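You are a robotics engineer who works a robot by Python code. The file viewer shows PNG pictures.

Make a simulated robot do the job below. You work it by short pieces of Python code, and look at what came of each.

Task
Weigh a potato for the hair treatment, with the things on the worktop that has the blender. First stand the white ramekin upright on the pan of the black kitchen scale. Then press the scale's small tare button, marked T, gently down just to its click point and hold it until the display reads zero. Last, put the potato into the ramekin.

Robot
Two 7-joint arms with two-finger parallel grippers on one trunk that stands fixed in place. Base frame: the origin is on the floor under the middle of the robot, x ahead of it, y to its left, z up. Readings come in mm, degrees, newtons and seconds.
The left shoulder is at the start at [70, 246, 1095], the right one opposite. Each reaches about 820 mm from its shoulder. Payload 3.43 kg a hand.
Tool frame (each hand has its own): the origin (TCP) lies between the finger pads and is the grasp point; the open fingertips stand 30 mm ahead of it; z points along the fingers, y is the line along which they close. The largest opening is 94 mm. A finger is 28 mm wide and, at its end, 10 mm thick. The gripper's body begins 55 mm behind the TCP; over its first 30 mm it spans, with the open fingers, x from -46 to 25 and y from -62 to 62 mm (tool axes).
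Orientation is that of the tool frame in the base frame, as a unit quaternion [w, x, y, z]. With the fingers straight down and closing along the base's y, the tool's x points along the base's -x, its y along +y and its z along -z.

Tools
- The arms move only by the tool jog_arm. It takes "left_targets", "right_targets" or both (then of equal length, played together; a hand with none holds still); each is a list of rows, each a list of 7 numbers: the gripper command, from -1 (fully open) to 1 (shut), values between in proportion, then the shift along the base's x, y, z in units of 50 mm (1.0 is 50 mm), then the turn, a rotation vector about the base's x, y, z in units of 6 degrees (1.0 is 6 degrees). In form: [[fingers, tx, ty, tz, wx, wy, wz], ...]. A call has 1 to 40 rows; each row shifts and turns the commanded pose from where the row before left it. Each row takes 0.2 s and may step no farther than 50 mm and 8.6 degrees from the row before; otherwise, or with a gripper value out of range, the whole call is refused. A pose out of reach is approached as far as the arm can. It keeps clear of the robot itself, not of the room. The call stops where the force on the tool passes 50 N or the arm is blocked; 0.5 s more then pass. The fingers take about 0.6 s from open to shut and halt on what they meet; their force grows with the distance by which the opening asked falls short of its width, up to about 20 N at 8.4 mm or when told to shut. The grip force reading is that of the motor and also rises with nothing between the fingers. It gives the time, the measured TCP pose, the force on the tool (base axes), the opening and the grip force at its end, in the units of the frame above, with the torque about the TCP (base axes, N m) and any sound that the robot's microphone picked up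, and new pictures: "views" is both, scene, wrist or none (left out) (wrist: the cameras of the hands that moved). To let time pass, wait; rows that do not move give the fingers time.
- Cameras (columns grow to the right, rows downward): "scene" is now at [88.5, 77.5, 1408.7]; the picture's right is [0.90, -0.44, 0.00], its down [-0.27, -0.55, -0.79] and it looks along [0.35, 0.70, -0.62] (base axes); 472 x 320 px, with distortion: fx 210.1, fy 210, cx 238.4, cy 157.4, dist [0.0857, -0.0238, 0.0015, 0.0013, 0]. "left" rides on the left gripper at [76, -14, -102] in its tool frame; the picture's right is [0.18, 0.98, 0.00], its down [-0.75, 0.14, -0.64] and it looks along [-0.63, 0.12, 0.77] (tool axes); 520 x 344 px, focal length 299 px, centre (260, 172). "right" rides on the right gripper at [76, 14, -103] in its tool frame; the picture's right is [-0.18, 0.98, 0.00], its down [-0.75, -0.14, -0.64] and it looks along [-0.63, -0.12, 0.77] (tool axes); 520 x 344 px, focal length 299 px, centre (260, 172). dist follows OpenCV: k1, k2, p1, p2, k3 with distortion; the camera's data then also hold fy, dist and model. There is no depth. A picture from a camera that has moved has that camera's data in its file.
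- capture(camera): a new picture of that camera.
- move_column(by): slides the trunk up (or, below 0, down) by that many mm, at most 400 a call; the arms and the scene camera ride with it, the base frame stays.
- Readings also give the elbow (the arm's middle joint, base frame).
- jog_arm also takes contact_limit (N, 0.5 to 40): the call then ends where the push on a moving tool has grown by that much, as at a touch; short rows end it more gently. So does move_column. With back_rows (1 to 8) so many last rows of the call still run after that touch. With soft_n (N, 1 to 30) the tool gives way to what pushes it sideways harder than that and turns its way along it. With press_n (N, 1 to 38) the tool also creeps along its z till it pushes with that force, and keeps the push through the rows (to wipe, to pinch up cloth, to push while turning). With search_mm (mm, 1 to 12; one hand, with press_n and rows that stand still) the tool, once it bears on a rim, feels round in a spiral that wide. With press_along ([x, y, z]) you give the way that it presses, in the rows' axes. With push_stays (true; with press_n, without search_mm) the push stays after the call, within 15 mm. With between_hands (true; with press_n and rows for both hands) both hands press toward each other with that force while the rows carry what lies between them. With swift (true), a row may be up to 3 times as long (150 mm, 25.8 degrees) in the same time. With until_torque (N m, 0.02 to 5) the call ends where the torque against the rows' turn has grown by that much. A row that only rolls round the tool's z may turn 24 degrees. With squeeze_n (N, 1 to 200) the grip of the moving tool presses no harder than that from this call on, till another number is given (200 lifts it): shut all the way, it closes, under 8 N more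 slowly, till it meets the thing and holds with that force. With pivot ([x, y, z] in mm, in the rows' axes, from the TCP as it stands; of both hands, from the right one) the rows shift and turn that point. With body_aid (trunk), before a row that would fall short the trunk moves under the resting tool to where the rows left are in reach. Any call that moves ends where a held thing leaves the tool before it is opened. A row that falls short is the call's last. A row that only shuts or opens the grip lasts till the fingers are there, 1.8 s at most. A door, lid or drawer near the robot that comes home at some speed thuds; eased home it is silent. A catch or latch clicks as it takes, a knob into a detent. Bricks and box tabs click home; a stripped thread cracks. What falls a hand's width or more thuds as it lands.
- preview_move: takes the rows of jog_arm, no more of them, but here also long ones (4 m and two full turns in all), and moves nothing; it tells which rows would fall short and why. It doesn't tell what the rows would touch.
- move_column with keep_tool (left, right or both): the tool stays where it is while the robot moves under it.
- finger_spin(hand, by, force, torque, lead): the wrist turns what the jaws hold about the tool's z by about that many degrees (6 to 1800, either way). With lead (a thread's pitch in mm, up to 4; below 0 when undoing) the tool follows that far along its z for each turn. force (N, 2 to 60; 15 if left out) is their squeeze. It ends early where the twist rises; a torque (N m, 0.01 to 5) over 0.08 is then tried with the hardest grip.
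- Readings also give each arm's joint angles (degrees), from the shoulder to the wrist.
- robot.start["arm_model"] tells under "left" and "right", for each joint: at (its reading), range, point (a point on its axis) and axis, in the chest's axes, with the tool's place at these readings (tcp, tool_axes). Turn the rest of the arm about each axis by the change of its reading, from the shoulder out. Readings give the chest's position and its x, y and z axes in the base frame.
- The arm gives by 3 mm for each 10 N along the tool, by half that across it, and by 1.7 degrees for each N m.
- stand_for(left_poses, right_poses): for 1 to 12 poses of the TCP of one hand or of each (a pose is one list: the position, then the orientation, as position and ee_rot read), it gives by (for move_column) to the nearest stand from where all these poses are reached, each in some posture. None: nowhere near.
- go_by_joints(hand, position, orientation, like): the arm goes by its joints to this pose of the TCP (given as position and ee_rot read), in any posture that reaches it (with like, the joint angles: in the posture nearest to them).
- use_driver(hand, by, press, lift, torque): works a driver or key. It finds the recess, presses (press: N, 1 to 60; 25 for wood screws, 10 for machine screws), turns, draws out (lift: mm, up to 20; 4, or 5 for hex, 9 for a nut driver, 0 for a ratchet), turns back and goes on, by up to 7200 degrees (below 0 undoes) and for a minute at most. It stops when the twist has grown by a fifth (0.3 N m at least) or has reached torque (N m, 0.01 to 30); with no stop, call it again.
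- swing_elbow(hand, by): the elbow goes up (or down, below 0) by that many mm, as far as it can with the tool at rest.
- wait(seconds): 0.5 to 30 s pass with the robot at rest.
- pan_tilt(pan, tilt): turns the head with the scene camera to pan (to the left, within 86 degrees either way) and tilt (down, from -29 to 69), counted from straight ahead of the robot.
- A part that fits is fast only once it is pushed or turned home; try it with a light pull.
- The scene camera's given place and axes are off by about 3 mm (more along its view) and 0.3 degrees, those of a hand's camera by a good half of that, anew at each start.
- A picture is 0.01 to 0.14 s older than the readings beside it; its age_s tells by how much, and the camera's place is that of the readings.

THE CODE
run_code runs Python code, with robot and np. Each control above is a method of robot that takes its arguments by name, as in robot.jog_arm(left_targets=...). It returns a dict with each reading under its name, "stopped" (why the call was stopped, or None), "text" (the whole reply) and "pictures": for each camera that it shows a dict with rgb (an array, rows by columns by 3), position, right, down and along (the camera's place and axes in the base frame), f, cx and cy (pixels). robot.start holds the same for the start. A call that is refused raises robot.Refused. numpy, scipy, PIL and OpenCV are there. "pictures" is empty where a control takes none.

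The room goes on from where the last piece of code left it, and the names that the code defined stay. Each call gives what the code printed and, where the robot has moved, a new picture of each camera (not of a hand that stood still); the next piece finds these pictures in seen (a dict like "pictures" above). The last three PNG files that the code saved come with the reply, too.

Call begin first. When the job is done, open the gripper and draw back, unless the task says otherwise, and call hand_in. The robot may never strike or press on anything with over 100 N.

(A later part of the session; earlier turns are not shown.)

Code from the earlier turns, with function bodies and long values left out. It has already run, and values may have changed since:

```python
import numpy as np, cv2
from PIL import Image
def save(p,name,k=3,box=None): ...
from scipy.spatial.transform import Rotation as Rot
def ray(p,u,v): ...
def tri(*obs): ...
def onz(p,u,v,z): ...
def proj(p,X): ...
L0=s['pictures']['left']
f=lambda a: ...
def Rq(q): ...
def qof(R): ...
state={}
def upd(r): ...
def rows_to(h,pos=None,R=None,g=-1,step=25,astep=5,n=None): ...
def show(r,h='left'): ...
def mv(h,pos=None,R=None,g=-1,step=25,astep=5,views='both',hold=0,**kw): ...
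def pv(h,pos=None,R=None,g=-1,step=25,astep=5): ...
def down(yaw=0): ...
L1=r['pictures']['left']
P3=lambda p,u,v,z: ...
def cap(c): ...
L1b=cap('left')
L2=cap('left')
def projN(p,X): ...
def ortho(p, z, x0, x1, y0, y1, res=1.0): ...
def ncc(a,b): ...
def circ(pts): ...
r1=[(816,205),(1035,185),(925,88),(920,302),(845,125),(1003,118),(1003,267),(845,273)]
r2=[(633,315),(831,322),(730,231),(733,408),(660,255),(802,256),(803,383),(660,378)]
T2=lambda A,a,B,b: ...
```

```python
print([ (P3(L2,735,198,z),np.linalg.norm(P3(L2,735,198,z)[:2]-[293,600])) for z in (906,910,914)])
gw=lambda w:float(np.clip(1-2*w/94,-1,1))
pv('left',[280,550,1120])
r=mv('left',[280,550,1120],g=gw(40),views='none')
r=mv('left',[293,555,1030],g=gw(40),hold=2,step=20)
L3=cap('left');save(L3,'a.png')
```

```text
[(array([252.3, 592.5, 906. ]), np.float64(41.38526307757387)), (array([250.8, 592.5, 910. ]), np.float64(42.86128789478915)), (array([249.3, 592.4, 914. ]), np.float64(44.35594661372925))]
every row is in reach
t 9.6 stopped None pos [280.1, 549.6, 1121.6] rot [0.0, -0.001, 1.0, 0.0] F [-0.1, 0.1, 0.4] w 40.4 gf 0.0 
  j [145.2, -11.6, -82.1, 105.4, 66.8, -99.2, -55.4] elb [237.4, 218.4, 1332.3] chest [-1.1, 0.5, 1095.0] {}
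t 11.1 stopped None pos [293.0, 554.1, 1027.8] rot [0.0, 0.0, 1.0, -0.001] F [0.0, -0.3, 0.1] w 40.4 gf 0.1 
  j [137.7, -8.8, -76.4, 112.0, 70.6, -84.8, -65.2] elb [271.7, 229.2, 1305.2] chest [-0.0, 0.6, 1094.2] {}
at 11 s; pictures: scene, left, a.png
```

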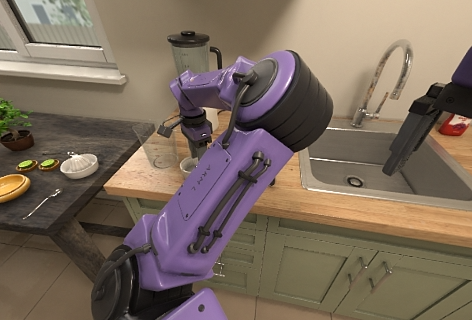

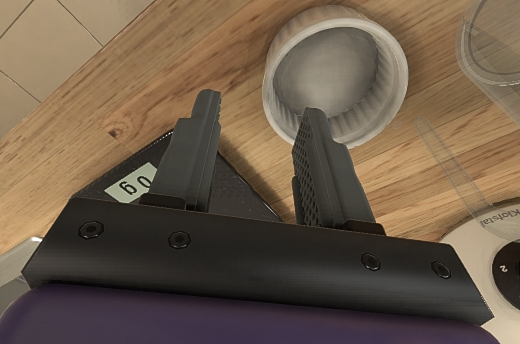

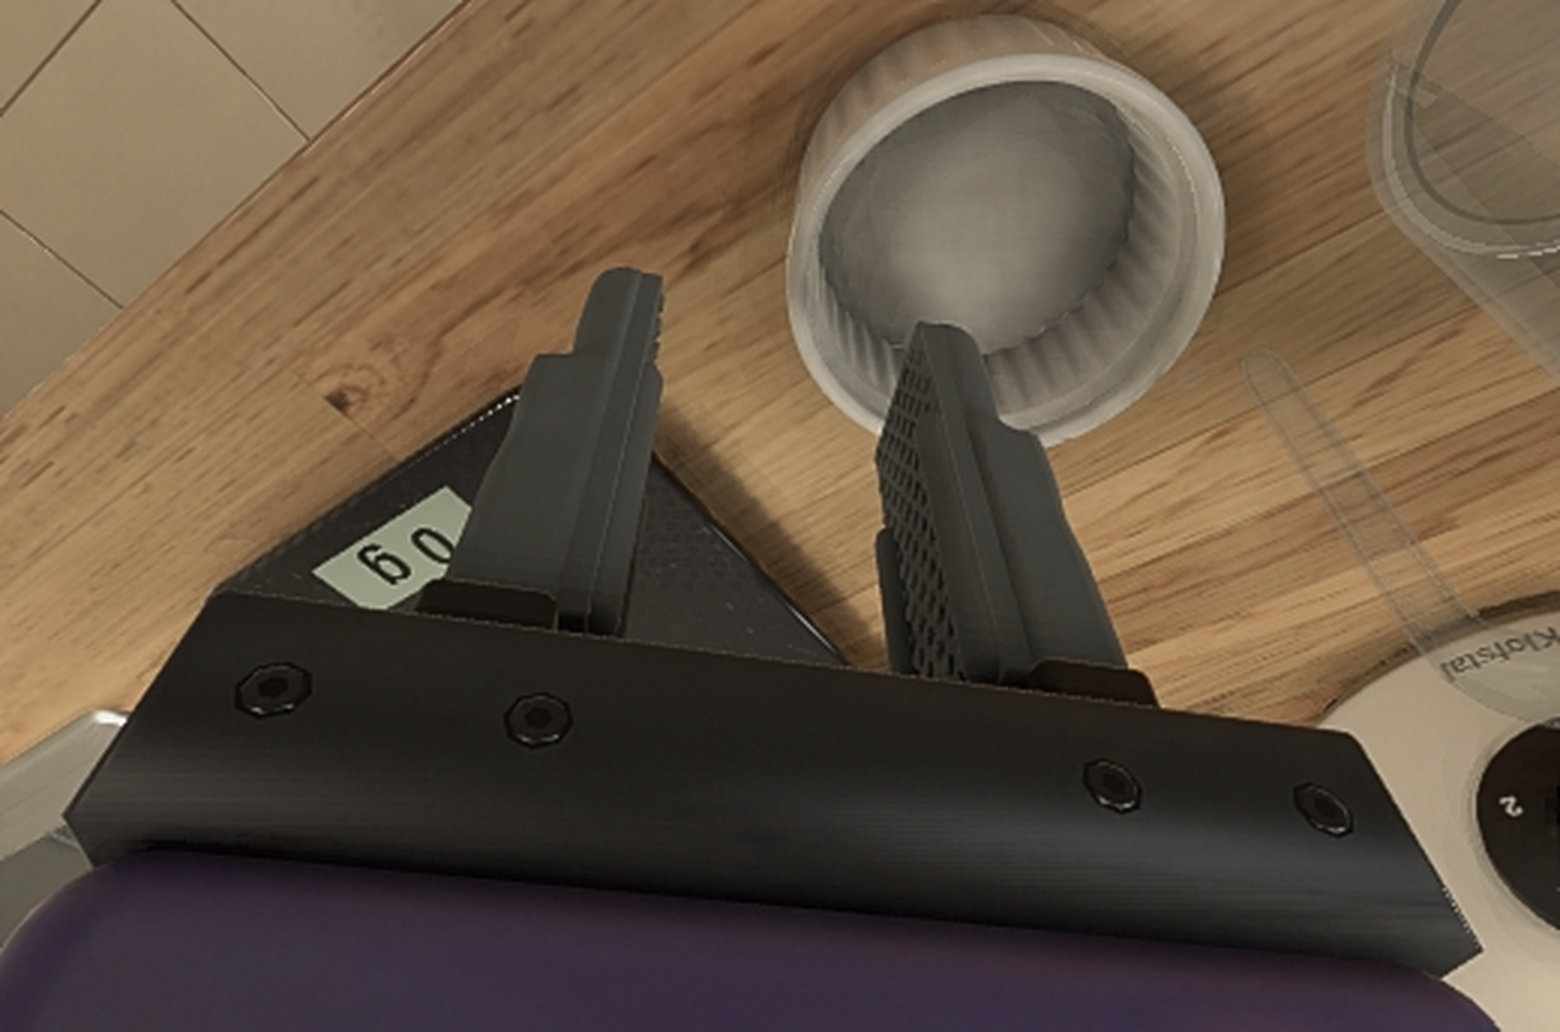

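```python
r3=[(787,275),(1224,230),(1040,55),(820,385),(1130,405),(900,95),(1160,95),(1195,335),(815,190)]
for z in(945,950,955,960):
    c1=circ(np.array([P3(L1,*a,z) for a in r1]));c2=circ(np.array([P3(L2,*a,z) for a in r2]));c3=circ(np.array([P3(L3,*a,z) for a in r3]))
    print(z,c1,c2,c3)
for nm,(A,B,box) in {'1-3':(L1,L3,(310,380,640,680)),'2-3':(L2,L3,(310,380,640,680)),'1-3b':(L1,L3,(280,340,470,530))}.items():
    sc=[(round(ncc(ortho(A,z,*box),ortho(B,z,*box)),2),z) for z in range(890,945,1)]
    print(nm,sorted(sc)[::-1][:3])
print('knot',T2(L3,(343,402),L1,(550,285)),T2(L3,(343,402),L0,(707,45)))
print('disp',T2(L3,(312,570),L1,(525,390)),T2(L3,(448,486),L1,(616,334)),T2(L3,(312,570),L0,(672,168)),T2(L3,(448,486),L0,(778,94)))
print('base',circ(np.array([P3(L3,*a,909) for a in[(1000,15),(900,40),(830,105),(1080,30)]])))
print('inner base',circ(np.array([P3(L3,*a,915) for a in[(1135,150),(1115,265),(1050,330),(870,335),(825,270)]])))
# fingertip check
p,R=state['left']
for sx in(-14,14):
  for sy in(-20.2,20.2):
    print(sx,sy,proj(L3,p+R.apply([sx,sy,30]))*3+1)
```

```text
945 (array([294.5, 601.7]), np.float64(46.1)) (array([296.8, 599.8]), np.float64(46.0)) (array([295. , 602.3]), np.float64(46.8))
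950 (array([292.8, 600.6]), np.float64(45.5)) (array([294.2, 599.6]), np.float64(45.4)) (array([292.9, 600.5]), np.float64(45.5))
955 (array([291.1, 599.4]), np.float64(44.9)) (array([291.5, 599.4]), np.float64(44.8)) (array([290.7, 598.8]), np.float64(44.2))
960 (array([289.3, 598.3]), np.float64(44.3)) (array([288.8, 599.2]), np.float64(44.1)) (array([288.6, 597.1]), np.float64(42.9))
1-3 [(0.23, 902), (0.22, 903), (0.22, 901)]
2-3 [(0.05, 916), (0.05, 915), (0.04, 944)]
1-3b [(0.52, 915), (0.52, 914), (0.52, 913)]
knot (array([383.2, 437.9, 903.6]), [0.2, 0.2]) (array([383.3, 438.2, 903.7]), [0.5, 0.5])
disp (array([434. , 430.2, 924.5]), [0.2, 0.2]) (array([392.1, 474.1, 924.7]), [0.8, 0.8]) (array([436.7, 429.1, 922.1]), [0.5, 0.5]) (array([393.1, 473.8, 923.5]), [0.8, 0.8])
base (array([294.1, 601.8]), np.float64(45.8))
inner base (array([292. , 600.3]), np.float64(38.4))
-14 -20.2 [658.55793618 419.67993065]
-14 20.2 [883.7980626  454.47862831]
14 -20.2 [676.34294136 270.49920805]
14 20.2 [928.8733696  314.58418965]
at 11 s; pictures: none, as the robot has not moved
```

```python
r=mv('left',[293,559.5,995],g=gw(30),step=15,views='none')
r=mv('left',[293,559.5,953],g=gw(30),step=10,contact_limit=4,hold=2)
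L4=cap('left');save(L4,'a.png')
```

```text
t 12.3 stopped None pos [293.8, 560.2, 995.4] rot [0.0, 0.0, 1.0, -0.001] F [0.9, 0.6, 0.2] w 30.2 gf 0.0 
  j [134.7, -6.3, -74.6, 113.0, 72.6, -80.3, -69.2] elb [281.5, 243.3, 1292.1] chest [-0.1, -0.6, 1094.3] {}
t 14.5 stopped None pos [292.9, 558.3, 951.8] rot [0.0, 0.0, 1.0, -0.001] F [-0.2, -0.3, -0.2] w 30.2 gf 0.0 
  j [131.4, -4.2, -71.1, 115.1, 75.4, -74.1, -74.3] elb [295.9, 252.7, 1277.6] chest [-0.1, -0.6, 1094.1] {}
at 15 s; pictures: scene, left, a.png
```

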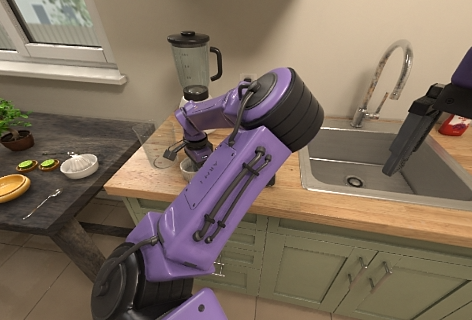

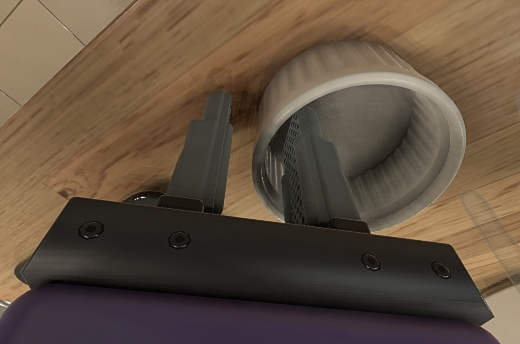

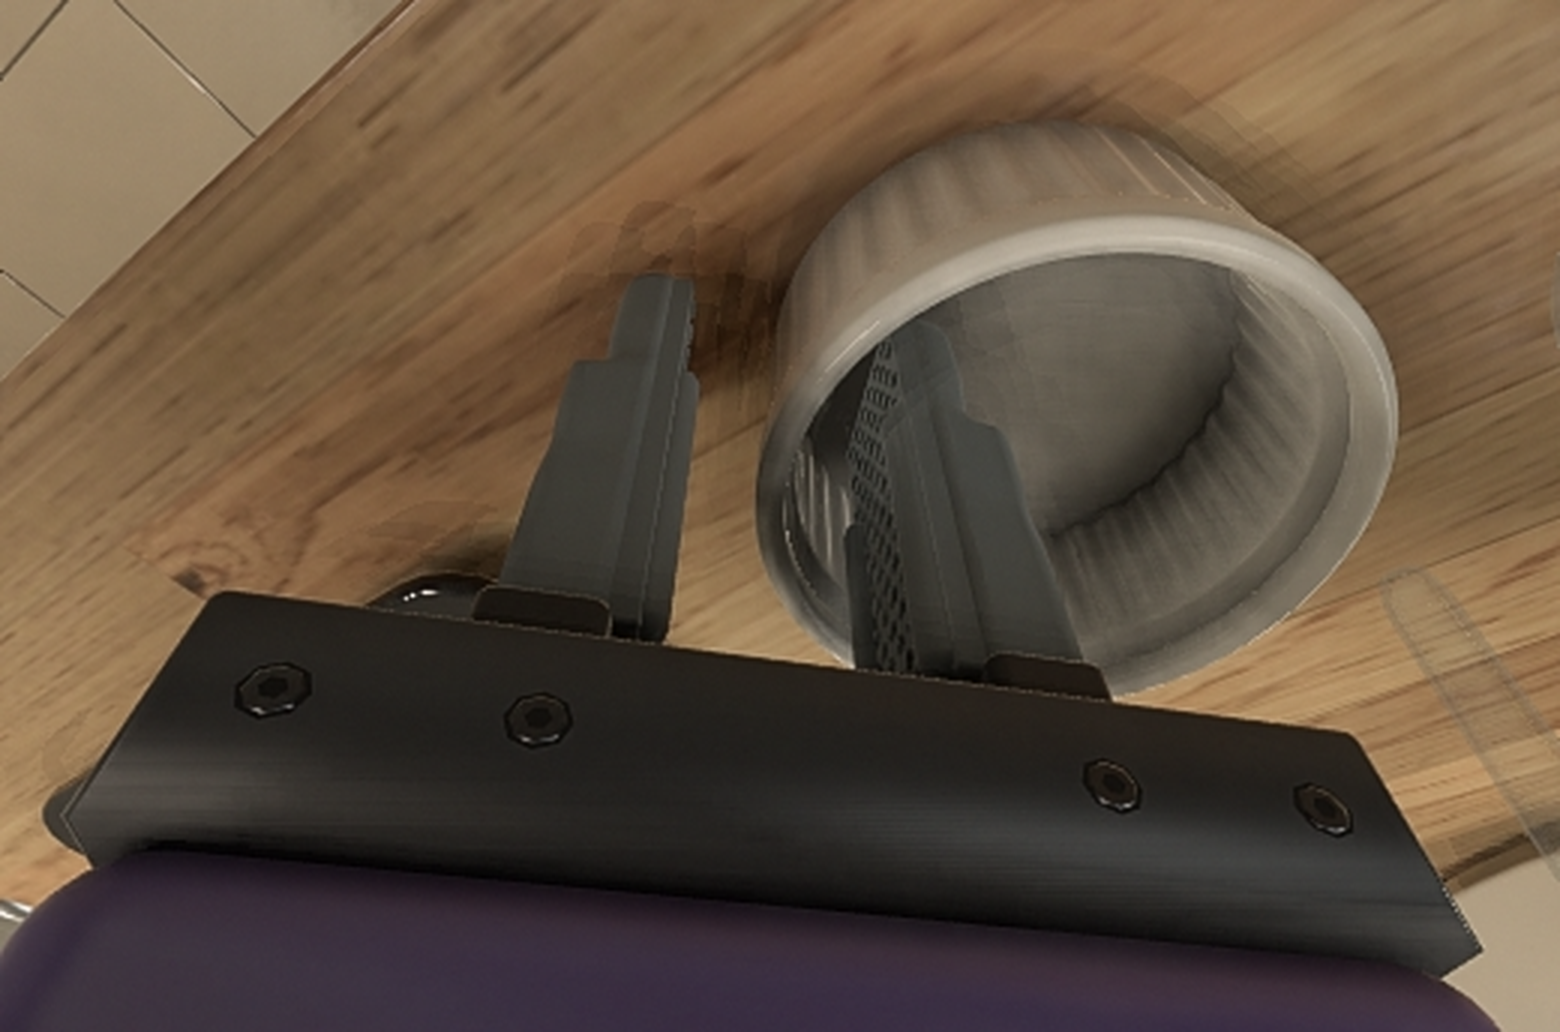

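```python
def jog(rows,h='left',views='both',**kw):
    r=robot.jog_arm(**{h+'_targets':rows},views=views,**kw);upd(r);show(r,h);return r
Z=lambda g,n=1:[[g,0,0,0,0,0,0]]*n
r=jog([[gw(24),0,2/50,0,0,0,0]]+Z(gw(18))+Z(gw(13))+Z(gw(9))+Z(gw(5))+Z(1,4),views='none')
print(r['left_wrist_torque'])
r=jog([[1,0,0,.1,0,0,0]]*3+Z(1,4));print(r['left_wrist_torque'])
L5=cap('left');save(L5,'a.png')
```

```text
t 16.9 stopped None pos [294.3, 561.3, 953.2] rot [0.001, 0.001, 1.0, 0.007] F [1.7, 1.8, 1.8] w 9.8 gf 18.4 
  j [131.3, -4.4, -71.3, 115.0, 75.4, -73.3, -74.7] elb [294.9, 251.0, 1280.3] chest [-0.2, -0.8, 1094.1] {}
[0.32, 0.05, -0.04]
t 18.4 stopped None pos [292.5, 561.5, 966.6] rot [0.001, -0.001, 1.0, -0.001] F [0.3, 0.8, -2.5] w 9.5 gf 18.1 
  j [132.0, -4.7, -72.9, 114.0, 75.1, -76.7, -72.8] elb [293.3, 251.3, 1285.1] chest [-0.1, -0.4, 1094.7] {}
[-0.05, 0.01, 0.03]
at 18 s; pictures: scene, left, a.png
```

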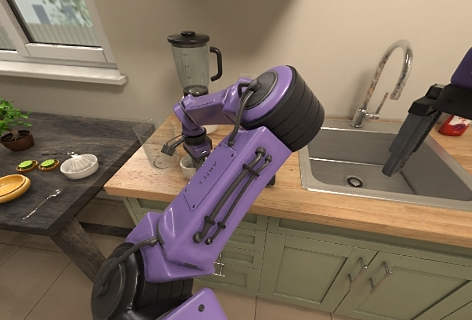

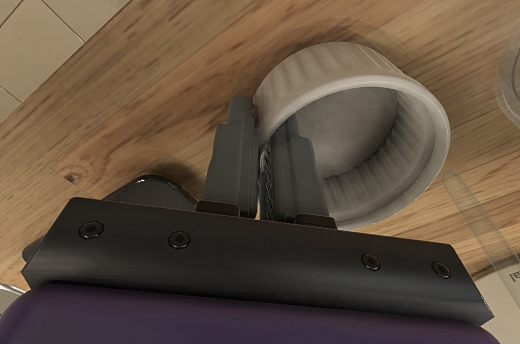

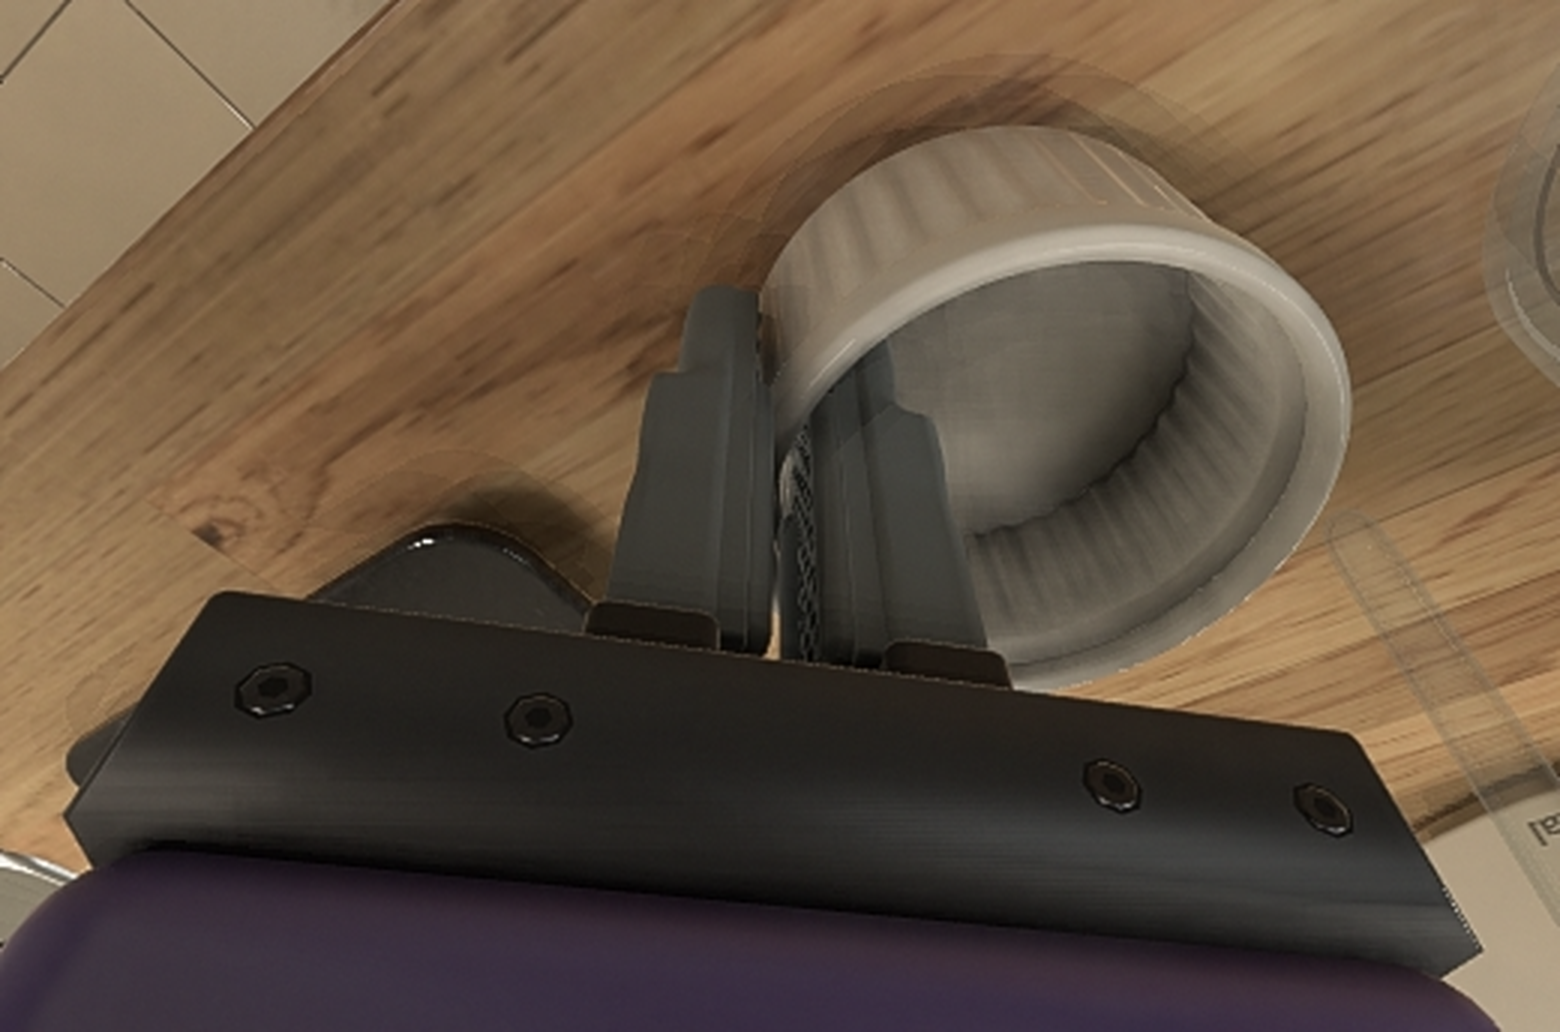

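```python
from scipy.optimize import least_squares
def fitrim(p,pts,x0,R0=45.5):
    rs=[ray(p,f(a),f(b)) for a,b in pts]
    def res(x):
        n=Rot.from_rotvec([x[3],x[4],0]).apply([0,0,1]);c=x[:3]
        return [np.linalg.norm(o+d*((c-o)@n)/(d@n)-c)-R0 for o,d in rs]
    s_=least_squares(res,[*x0,0,0]);return s_.x[:3].round(1),np.degrees(s_.x[3:]).round(1),np.round(s_.fun,1)
print(fitrim(L4,[(1397,410),(1350,290),(1260,228),(1150,214),(1000,248),(880,320),(757,500),(1340,575),(1240,650),(800,625)],[293,601,950]))
print(fitrim(L5,[(1351,405),(1310,290),(1230,238),(1130,224),(1000,250),(900,305),(820,380),(1300,555),(1200,640),(1080,682)],[293,601,965]))
r=mv('left',[293,555,1010],g=1,step=15,views='none')
pv('left',[496,493,1010])
```

```text
(array([293.5, 602. , 952.5]), array([-0.7, -0.4]), array([-0.9, -0.2,  0.7,  0.5, -0.2, -0.9,  0.8,  0.8, -0.3, -0.4]))
(array([299.1, 609.8, 954.8]), array([-0.9, -3. ]), array([-0.7,  0.3,  0.4,  0.1, -0.3, -0.5,  0.5,  0.1,  0.4, -0.3]))
t 19.6 stopped None pos [294.6, 554.9, 1011.5] rot [0.001, 0.0, 1.0, -0.002] F [-0.6, -0.1, -1.5] w 9.5 gf 18.2 
  j [135.5, -8.2, -75.9, 112.9, 72.5, -83.2, -67.2] elb [279.1, 232.5, 1295.4] chest [-0.1, -0.4, 1094.3] {}
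every row is in reach
at 20 s; pictures: scene, left
```

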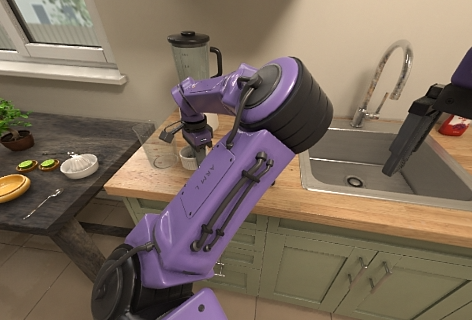

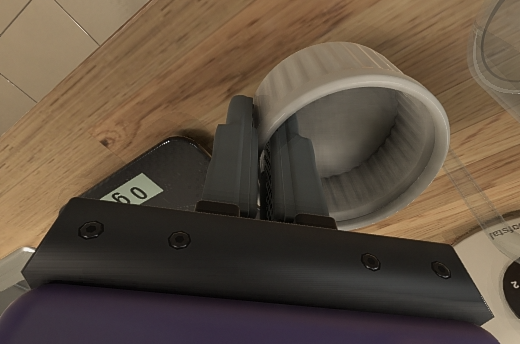

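```python
pts5=[(1351,405),(1310,290),(1230,238),(1130,224),(1000,250),(900,305),(820,380),(1300,555),(1200,640),(1080,682)]
rs=[ray(L5,f(a),f(b)) for a,b in pts5]
for dz in(-1,-3,-5):
    def res(x):
        R=Rot.from_rotvec([x[2],x[3],0]);n=R.apply([0,0,1]);c=np.array([x[0],x[1],966.6+dz])+R.apply([0,45.5,0])
        return [np.linalg.norm(o+d*((c-o)@n)/(d@n)-c)-45.5 for o,d in rs]
    s_=least_squares(res,[293,557,0,0]);print(dz,s_.x[:2],np.degrees(s_.x[2:]),np.round(s_.fun,1))
cs=np.array([P3(L0,*a,924) for a in[(583,205),(862,0),(1060,360),(810,492)]]);print(cs,cs.mean(0))
```

```text
-1 [296.28133745 560.2843528 ] [-4.57002459 -0.47976523] [-1.3 -0.4  0.3  0.4  0.3 -0.2 -0.5  0.6  1.  -1.2]
-3 [296.83233666 561.11067594] [-3.88752953 -0.99263809] [-1.2 -0.2  0.3  0.3  0.2 -0.3 -0.3  0.5  0.9 -1.1]
-5 [297.38127423 561.91896614] [-3.18260295 -1.4994341 ] [-1.1 -0.1  0.3  0.3  0.1 -0.3 -0.1  0.4  0.8 -0.9]
[[462.8 387.6 924. ]
 [348.8 503.6 924. ]
 [502.5 657.1 924. ]
 [622.  537.5 924. ]] [484.025 521.45  924.   ]
at 20 s; pictures: none, as the robot has not moved
```

```python
Rl=Rot.from_euler('x',4.5,degrees=True)*down(0)
r=mv('left',[495,491,1005],Rl,g=1,step=18,hold=2)
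L6=cap('left');save(L6,'a.png');save(cap('scene'),'b.png',4,(150,60,350,220))
```

```text
t 22.6 stopped None pos [494.4, 492.9, 1006.3] rot [-0.002, -0.001, 0.999, 0.038] F [-0.5, -0.1, -2.0] w 9.5 gf 18.3 
  j [126.2, -13.6, -61.8, 87.3, 75.7, -86.6, -34.2] elb [312.0, 204.3, 1254.3] chest [-0.7, 1.0, 1096.3] {}
at 23 s; pictures: scene, left, a.png, b.png
```

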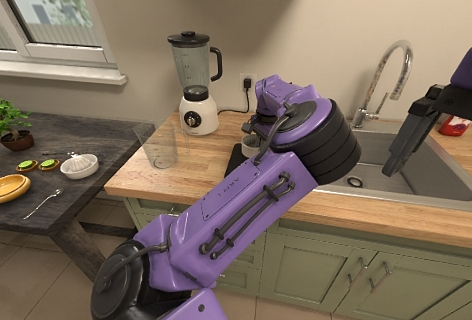

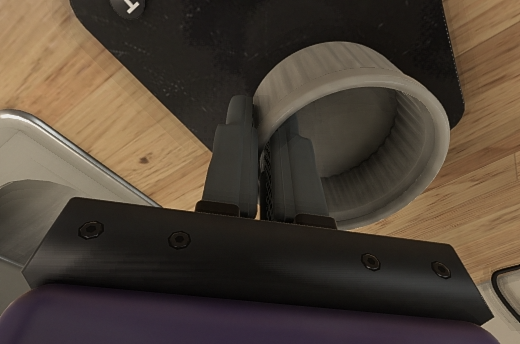

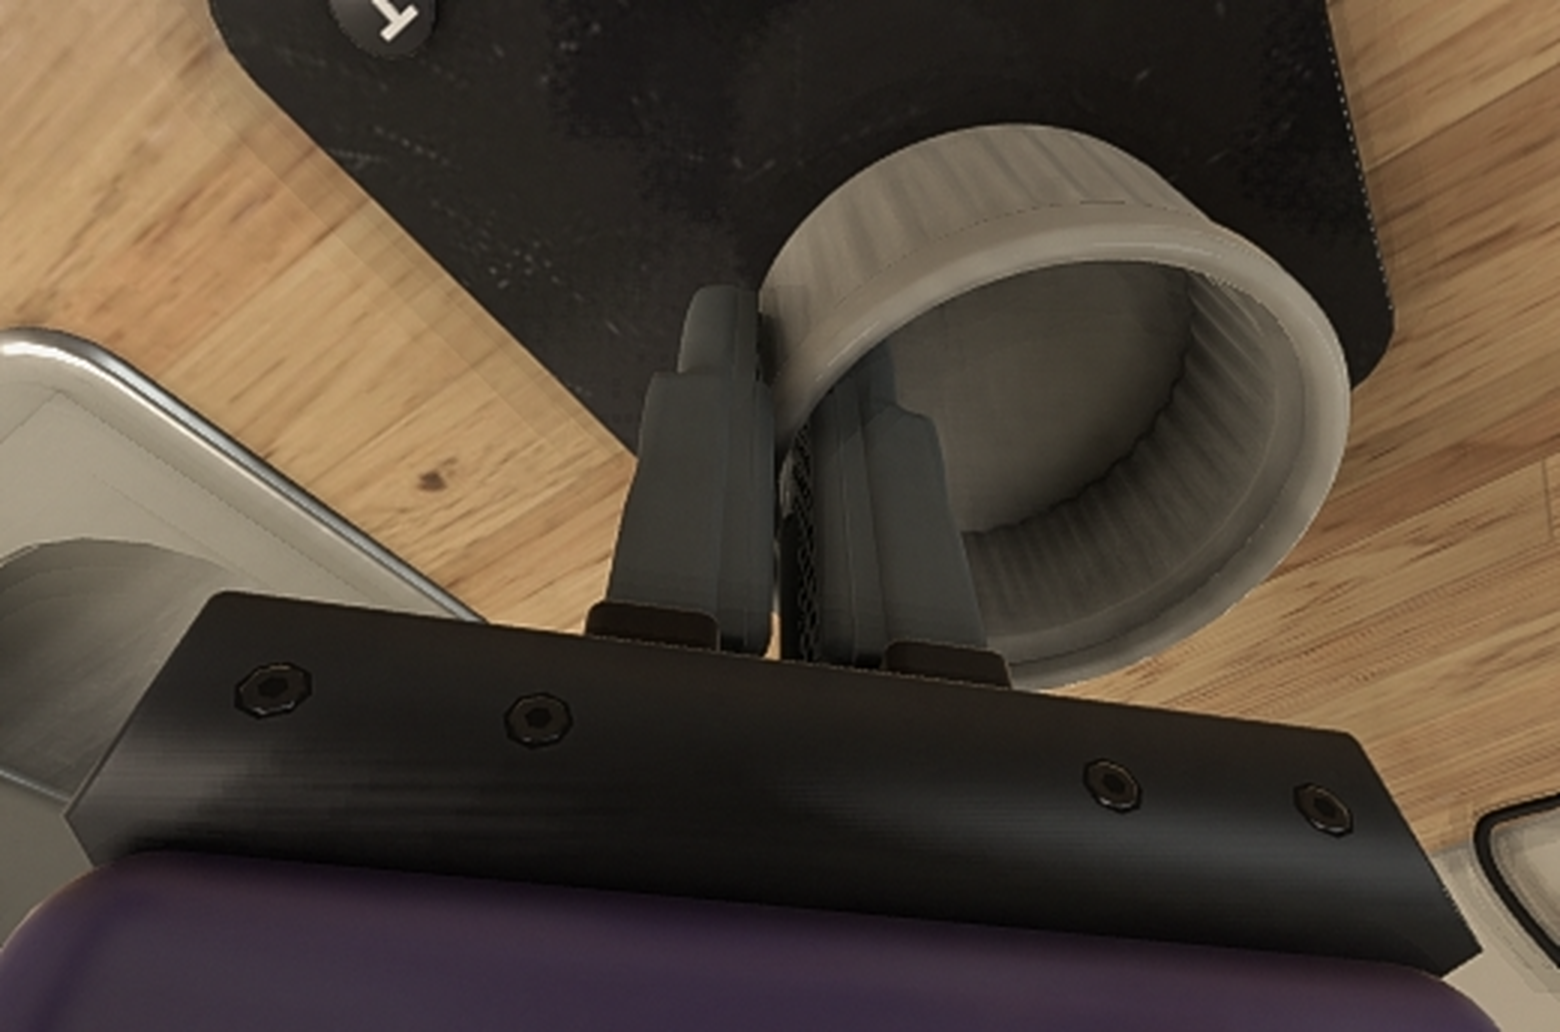

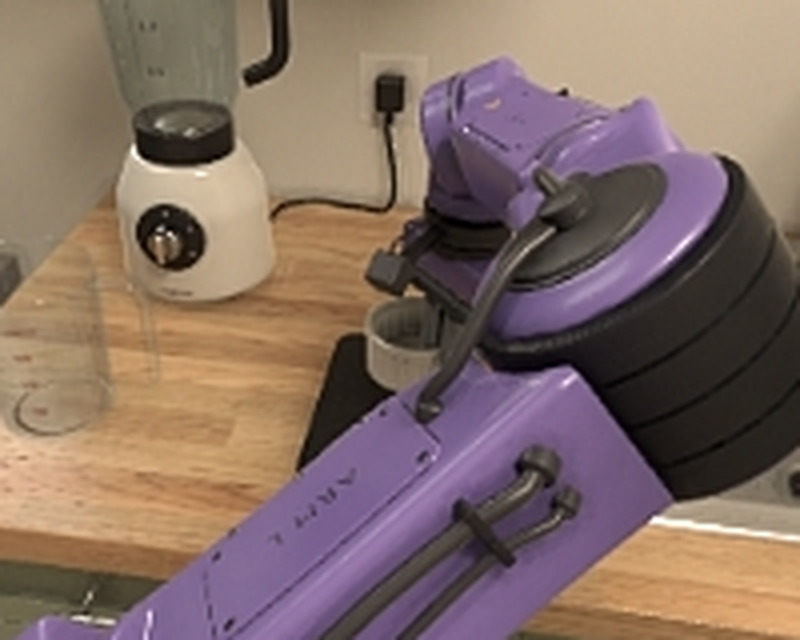

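```python
r=mv('left',[495,492,983],g=1,step=8,views='none',hold=2)
r=jog([[1,0,0,-1.5/50,0,0,0]]*14,contact_limit=2.5)
print(r['text'])
r=upd(robot.wait(seconds=1));show(r);print(r['left_wrist_torque'])
```

```text
t 23.9 stopped None pos [495.0, 491.2, 981.5] rot [-0.002, -0.001, 0.999, 0.038] F [-1.0, 0.0, -2.0] w 9.5 gf 18.3 
  j [123.9, -14.0, -61.4, 88.3, 77.1, -84.1, -35.9] elb [315.3, 203.2, 1244.2] chest [-0.2, 0.5, 1095.1] {}
t 26.4 stopped stopped in row 10 (left hand): the force on the tool changed by as much as was asked; the commanded pose now lies on the row's line, as far along as the tool got pos [494.4, 491.0, 971.7] rot [0.0, -0.001, 0.999, 0.041] F [-0.7, 0.2, -2.1] w 9.5 gf 18.1 
  j [123.3, -14.1, -60.7, 89.3, 77.2, -82.1, -37.1] elb [315.5, 199.6, 1238.1] chest [-0.2, 0.5, 1095.0] {}
time: 26.4
left_position: [494.4, 491.0, 971.7]
left_ee_rot: [0.0, -0.001, 0.999, 0.041]
left_force: [-0.7, 0.2, -2.1]
left_wrist_torque: [-0.08, 0.0, 0.03]
left_width: 9.5
left_grasp_force: 18.1
left_joint angles: [123.3, -14.1, -60.7, 89.3, 77.2, -82.1, -37.1]
left_elbow: [315.5, 199.6, 1238.1]
right_position: [352.7, 69.9, 1272.7]
right_ee_rot: [-0.001, 0.0, 1.0, 0.0]
right_force: [-0.4, 0.1, 0.0]
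right_wrist_torque: [0.02, 0.0, 0.03]
right_width: 94.0
right_grasp_force: 0.0
right_joint angles: [149.3, -0.4, 80.2, 63.9, 96.8, 136.6, -163.2]
right_elbow: [220.6, -215.7, 1339.9]
left joints allow a turn about the tool's z of: [140.0, -210.0]
trunk travel left (down, up): [-675.0, 165.0]
chest position: [-0.2, 0.5, 1095.0]
chest axes: [[1.0, 0.0, -0.0003], [0.0, 1.0, -0.0003], [0.0003, 0.0003, 1.0]]
head pan, tilt: [54.9, 37.9]
stopped in row 10 (left hand): the force on the tool changed by as much as was asked; the commanded pose now lies on the row's line, as far along as the tool got
t 27.4 stopped None pos [494.5, 491.0, 971.8] rot [0.0, -0.001, 0.999, 0.041] F [-0.2, 0.0, -1.8] w 9.5 gf 18.2 
  j [123.3, -14.1, -60.7, 89.2, 77.2, -82.2, -37.0] elb [315.5, 199.6, 1238.1] chest [-0.2, 0.5, 1095.1] {}
[-0.05, -0.05, 0.01]
at 27 s; pictures: scene, left
```

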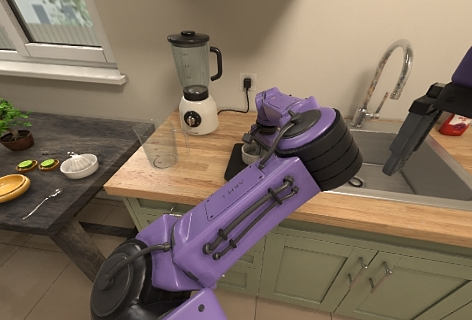

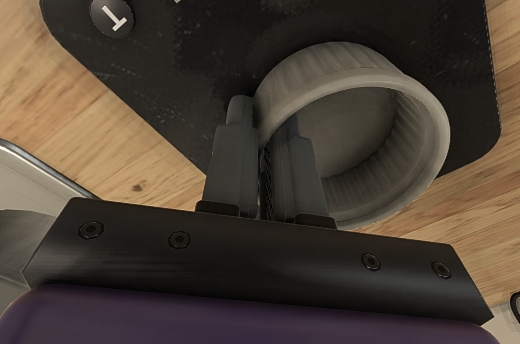

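```python
for i in range(6):
    r=jog([[1,0,0,-.6/50,0,0,0]]+Z(1,4),views='none');print(r['left_wrist_torque'])
    if r['left_force'][2]>-0.4: break
```

```text
t 28.4 stopped None pos [495.5, 489.2, 971.8] rot [0.001, -0.002, 0.999, 0.041] F [0.2, 0.4, 0.3] w 9.5 gf 17.5 
  j [123.4, -14.3, -60.7, 89.5, 77.2, -82.0, -37.2] elb [321.1, 201.3, 1240.6] chest [-0.3, 0.4, 1095.1] {}
[-0.03, -0.04, 0.02]
at 28 s; pictures: scene
```

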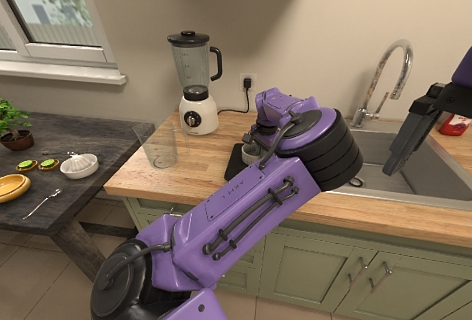

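```python
r=jog(Z(gw(7))+Z(gw(10))+Z(gw(14))+Z(gw(20))+Z(gw(26))+Z(gw(28),3),views='none')
r=mv('left',state['left'][0]+[0,-2,60],g=gw(28),step=12,views='none')
r=mv('left',[420,450,1060],down(0),g=gw(28),step=20,views='none')
r=jog(Z(-1,4))
L7=cap('left');save(L7,'a.png')
```

```text
t 31.0 stopped None pos [495.6, 489.1, 971.5] rot [0.0, -0.002, 0.999, 0.041] F [-0.1, 0.0, 0.5] w 27.8 gf 0.0 
  j [123.4, -14.2, -60.6, 89.4, 77.1, -82.0, -37.1] elb [321.1, 201.3, 1240.6] chest [-0.3, 0.4, 1095.1] {}
t 32.7 stopped None pos [494.7, 489.9, 1030.3] rot [0.0, -0.002, 0.999, 0.041] F [0.1, 0.6, -0.4] w 27.8 gf 0.1 
  j [128.5, -14.2, -62.7, 86.2, 75.2, -89.9, -31.7] elb [306.6, 201.6, 1263.4] chest [-0.4, 0.2, 1094.9] {}
t 34.3 stopped None pos [419.7, 448.0, 1059.7] rot [-0.001, 0.003, 1.0, -0.001] F [-1.4, 0.1, 1.2] w 27.8 gf 0.1 
  j [149.3, -17.4, -52.4, 104.0, 61.1, -86.1, -33.0] elb [230.9, 179.4, 1330.8] chest [-0.3, 0.5, 1094.7] {}
t 35.6 stopped None pos [419.9, 447.9, 1059.8] rot [-0.001, 0.003, 1.0, -0.001] F [-1.2, 0.3, 0.9] w 94.1 gf 0.1 
  j [149.3, -17.4, -52.3, 103.9, 61.1, -86.2, -32.9] elb [230.9, 179.4, 1330.8] chest [-0.4, 0.3, 1094.7] {}
at 36 s; pictures: scene, left, a.png
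```

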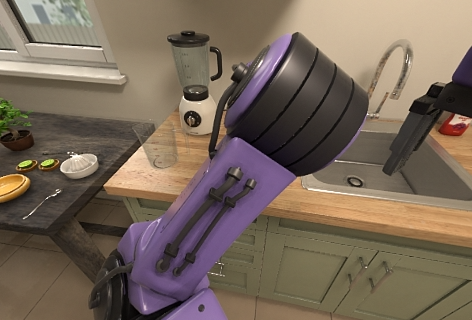

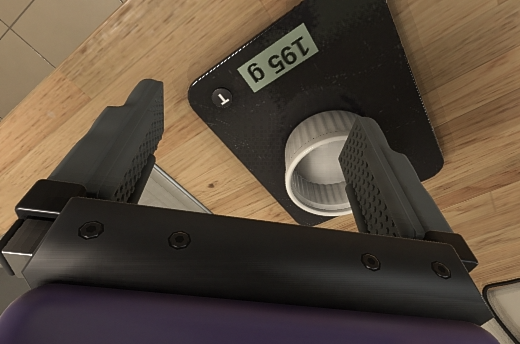

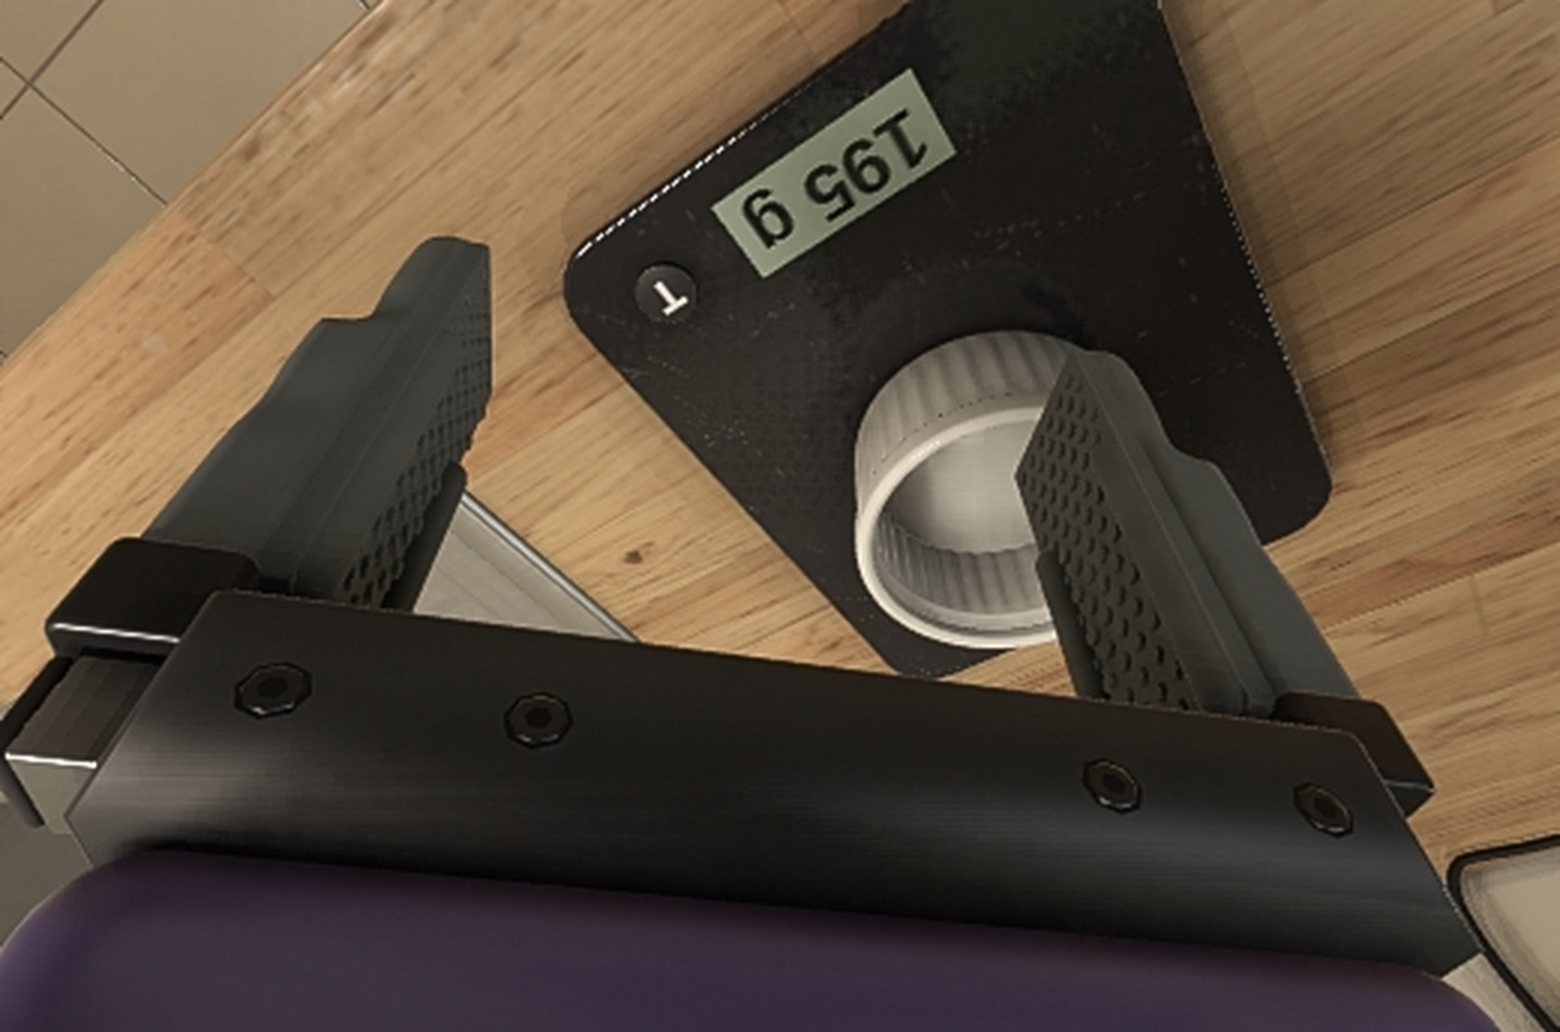

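```python
r=mv('left',[445,425,1000],down(0),g=1,step=15,hold=4)
L8=cap('left');save(L8,'a.png');save(L7,'b.png',12,(195,75,250,120))
print(T2(L7,(669,296),L0,(649,217)),T2(L7,(669,296),L1,(506,433)),T2(L7,(669,296),L6,(393,8)))
```

```text
t 37.5 stopped None pos [443.0, 426.4, 1000.4] rot [0.0, -0.001, 1.0, 0.003] F [0.0, 0.7, 0.5] w 0.0 gf 15.5 
  j [147.7, -14.5, -42.7, 105.8, 56.0, -73.3, -31.4] elb [241.1, 194.4, 1324.9] chest [-0.2, 0.3, 1094.9] {}
(array([458.9, 422.7, 932.2]), [1.4, 1.4]) (array([456.2, 423.5, 935.3]), [0.8, 0.8]) (array([462.4, 423.7, 923.8]), [0.2, 0.2])
at 38 s; pictures: scene, left, a.png, b.png
```

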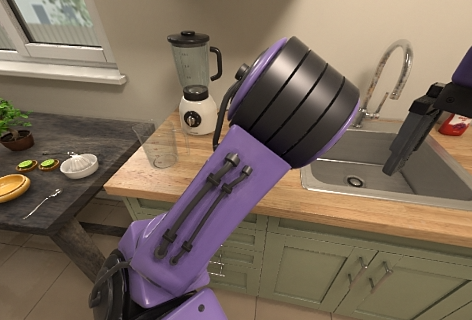

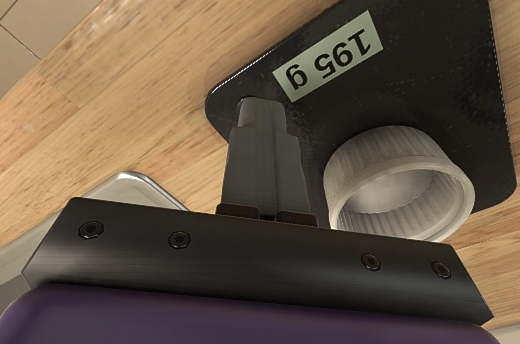

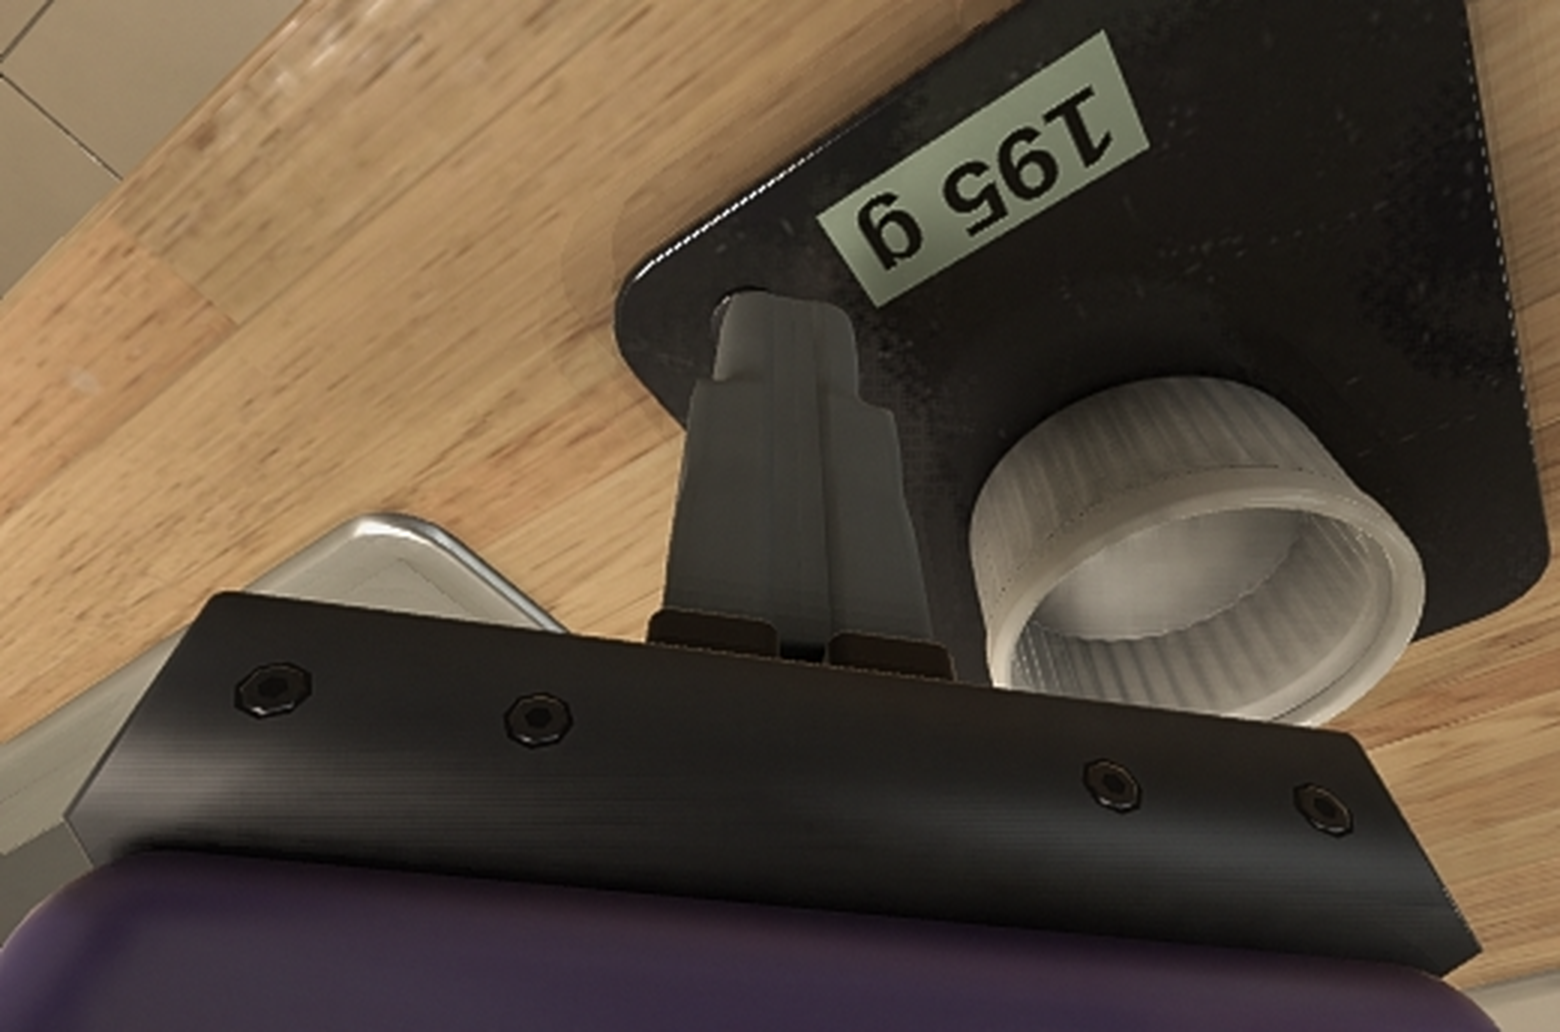

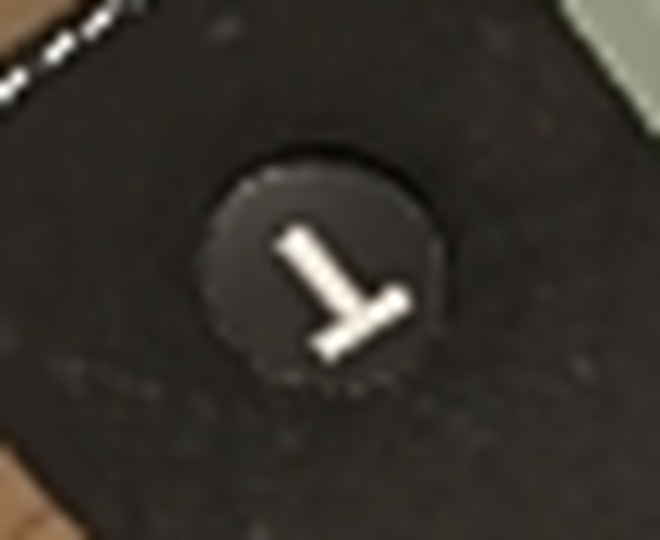

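```python
Rp=Rot.from_euler('z',45,degrees=True)*Rot.from_euler('y',-18,degrees=True)*Rot.from_euler('x',-12,degrees=True)*down(0)
print(Rp.as_matrix().round(2))
corner=np.array([13,8,30.]);print(Rp.apply(corner))
B=np.array([461.5,423,926.])
tp=B-Rp.apply(corner)
pv('left',tp+[0,0,50],Rp)
r=mv('left',tp+[0,0,50],Rp,g=gw(50),step=15,hold=3,views='none')
L9=cap('left');save(L9,'a.png')
r=mv('left',tp+[0,0,20],Rp,g=gw(50),step=10,hold=3,views='none')
L10=cap('left');save(L10,'b.png')
```

```text
[[-0.67 -0.65  0.36]
 [-0.67  0.74  0.07]
 [-0.31 -0.2  -0.93]]
[ -3.08981047  -0.84427964 -33.50731656]
every row is in reach
t 40.2 stopped None pos [466.2, 422.3, 1009.4] rot [0.187, -0.362, 0.913, -0.037] F [0.3, 0.1, 0.6] w 49.4 gf 0.1 
  j [155.3, -17.1, -40.4, 117.5, 69.3, -51.1, -11.2] elb [208.1, 178.8, 1342.4] chest [1.0, 0.5, 1094.0] {}
t 41.5 stopped None pos [466.7, 424.2, 980.6] rot [0.181, -0.361, 0.914, -0.036] F [0.2, 0.4, 0.1] w 49.4 gf 0.1 
  j [152.2, -15.1, -39.2, 118.2, 71.6, -47.3, -15.8] elb [223.5, 190.2, 1336.2] chest [0.9, 0.5, 1094.1] {}
at 42 s; pictures: scene, left, a.png, b.png
```

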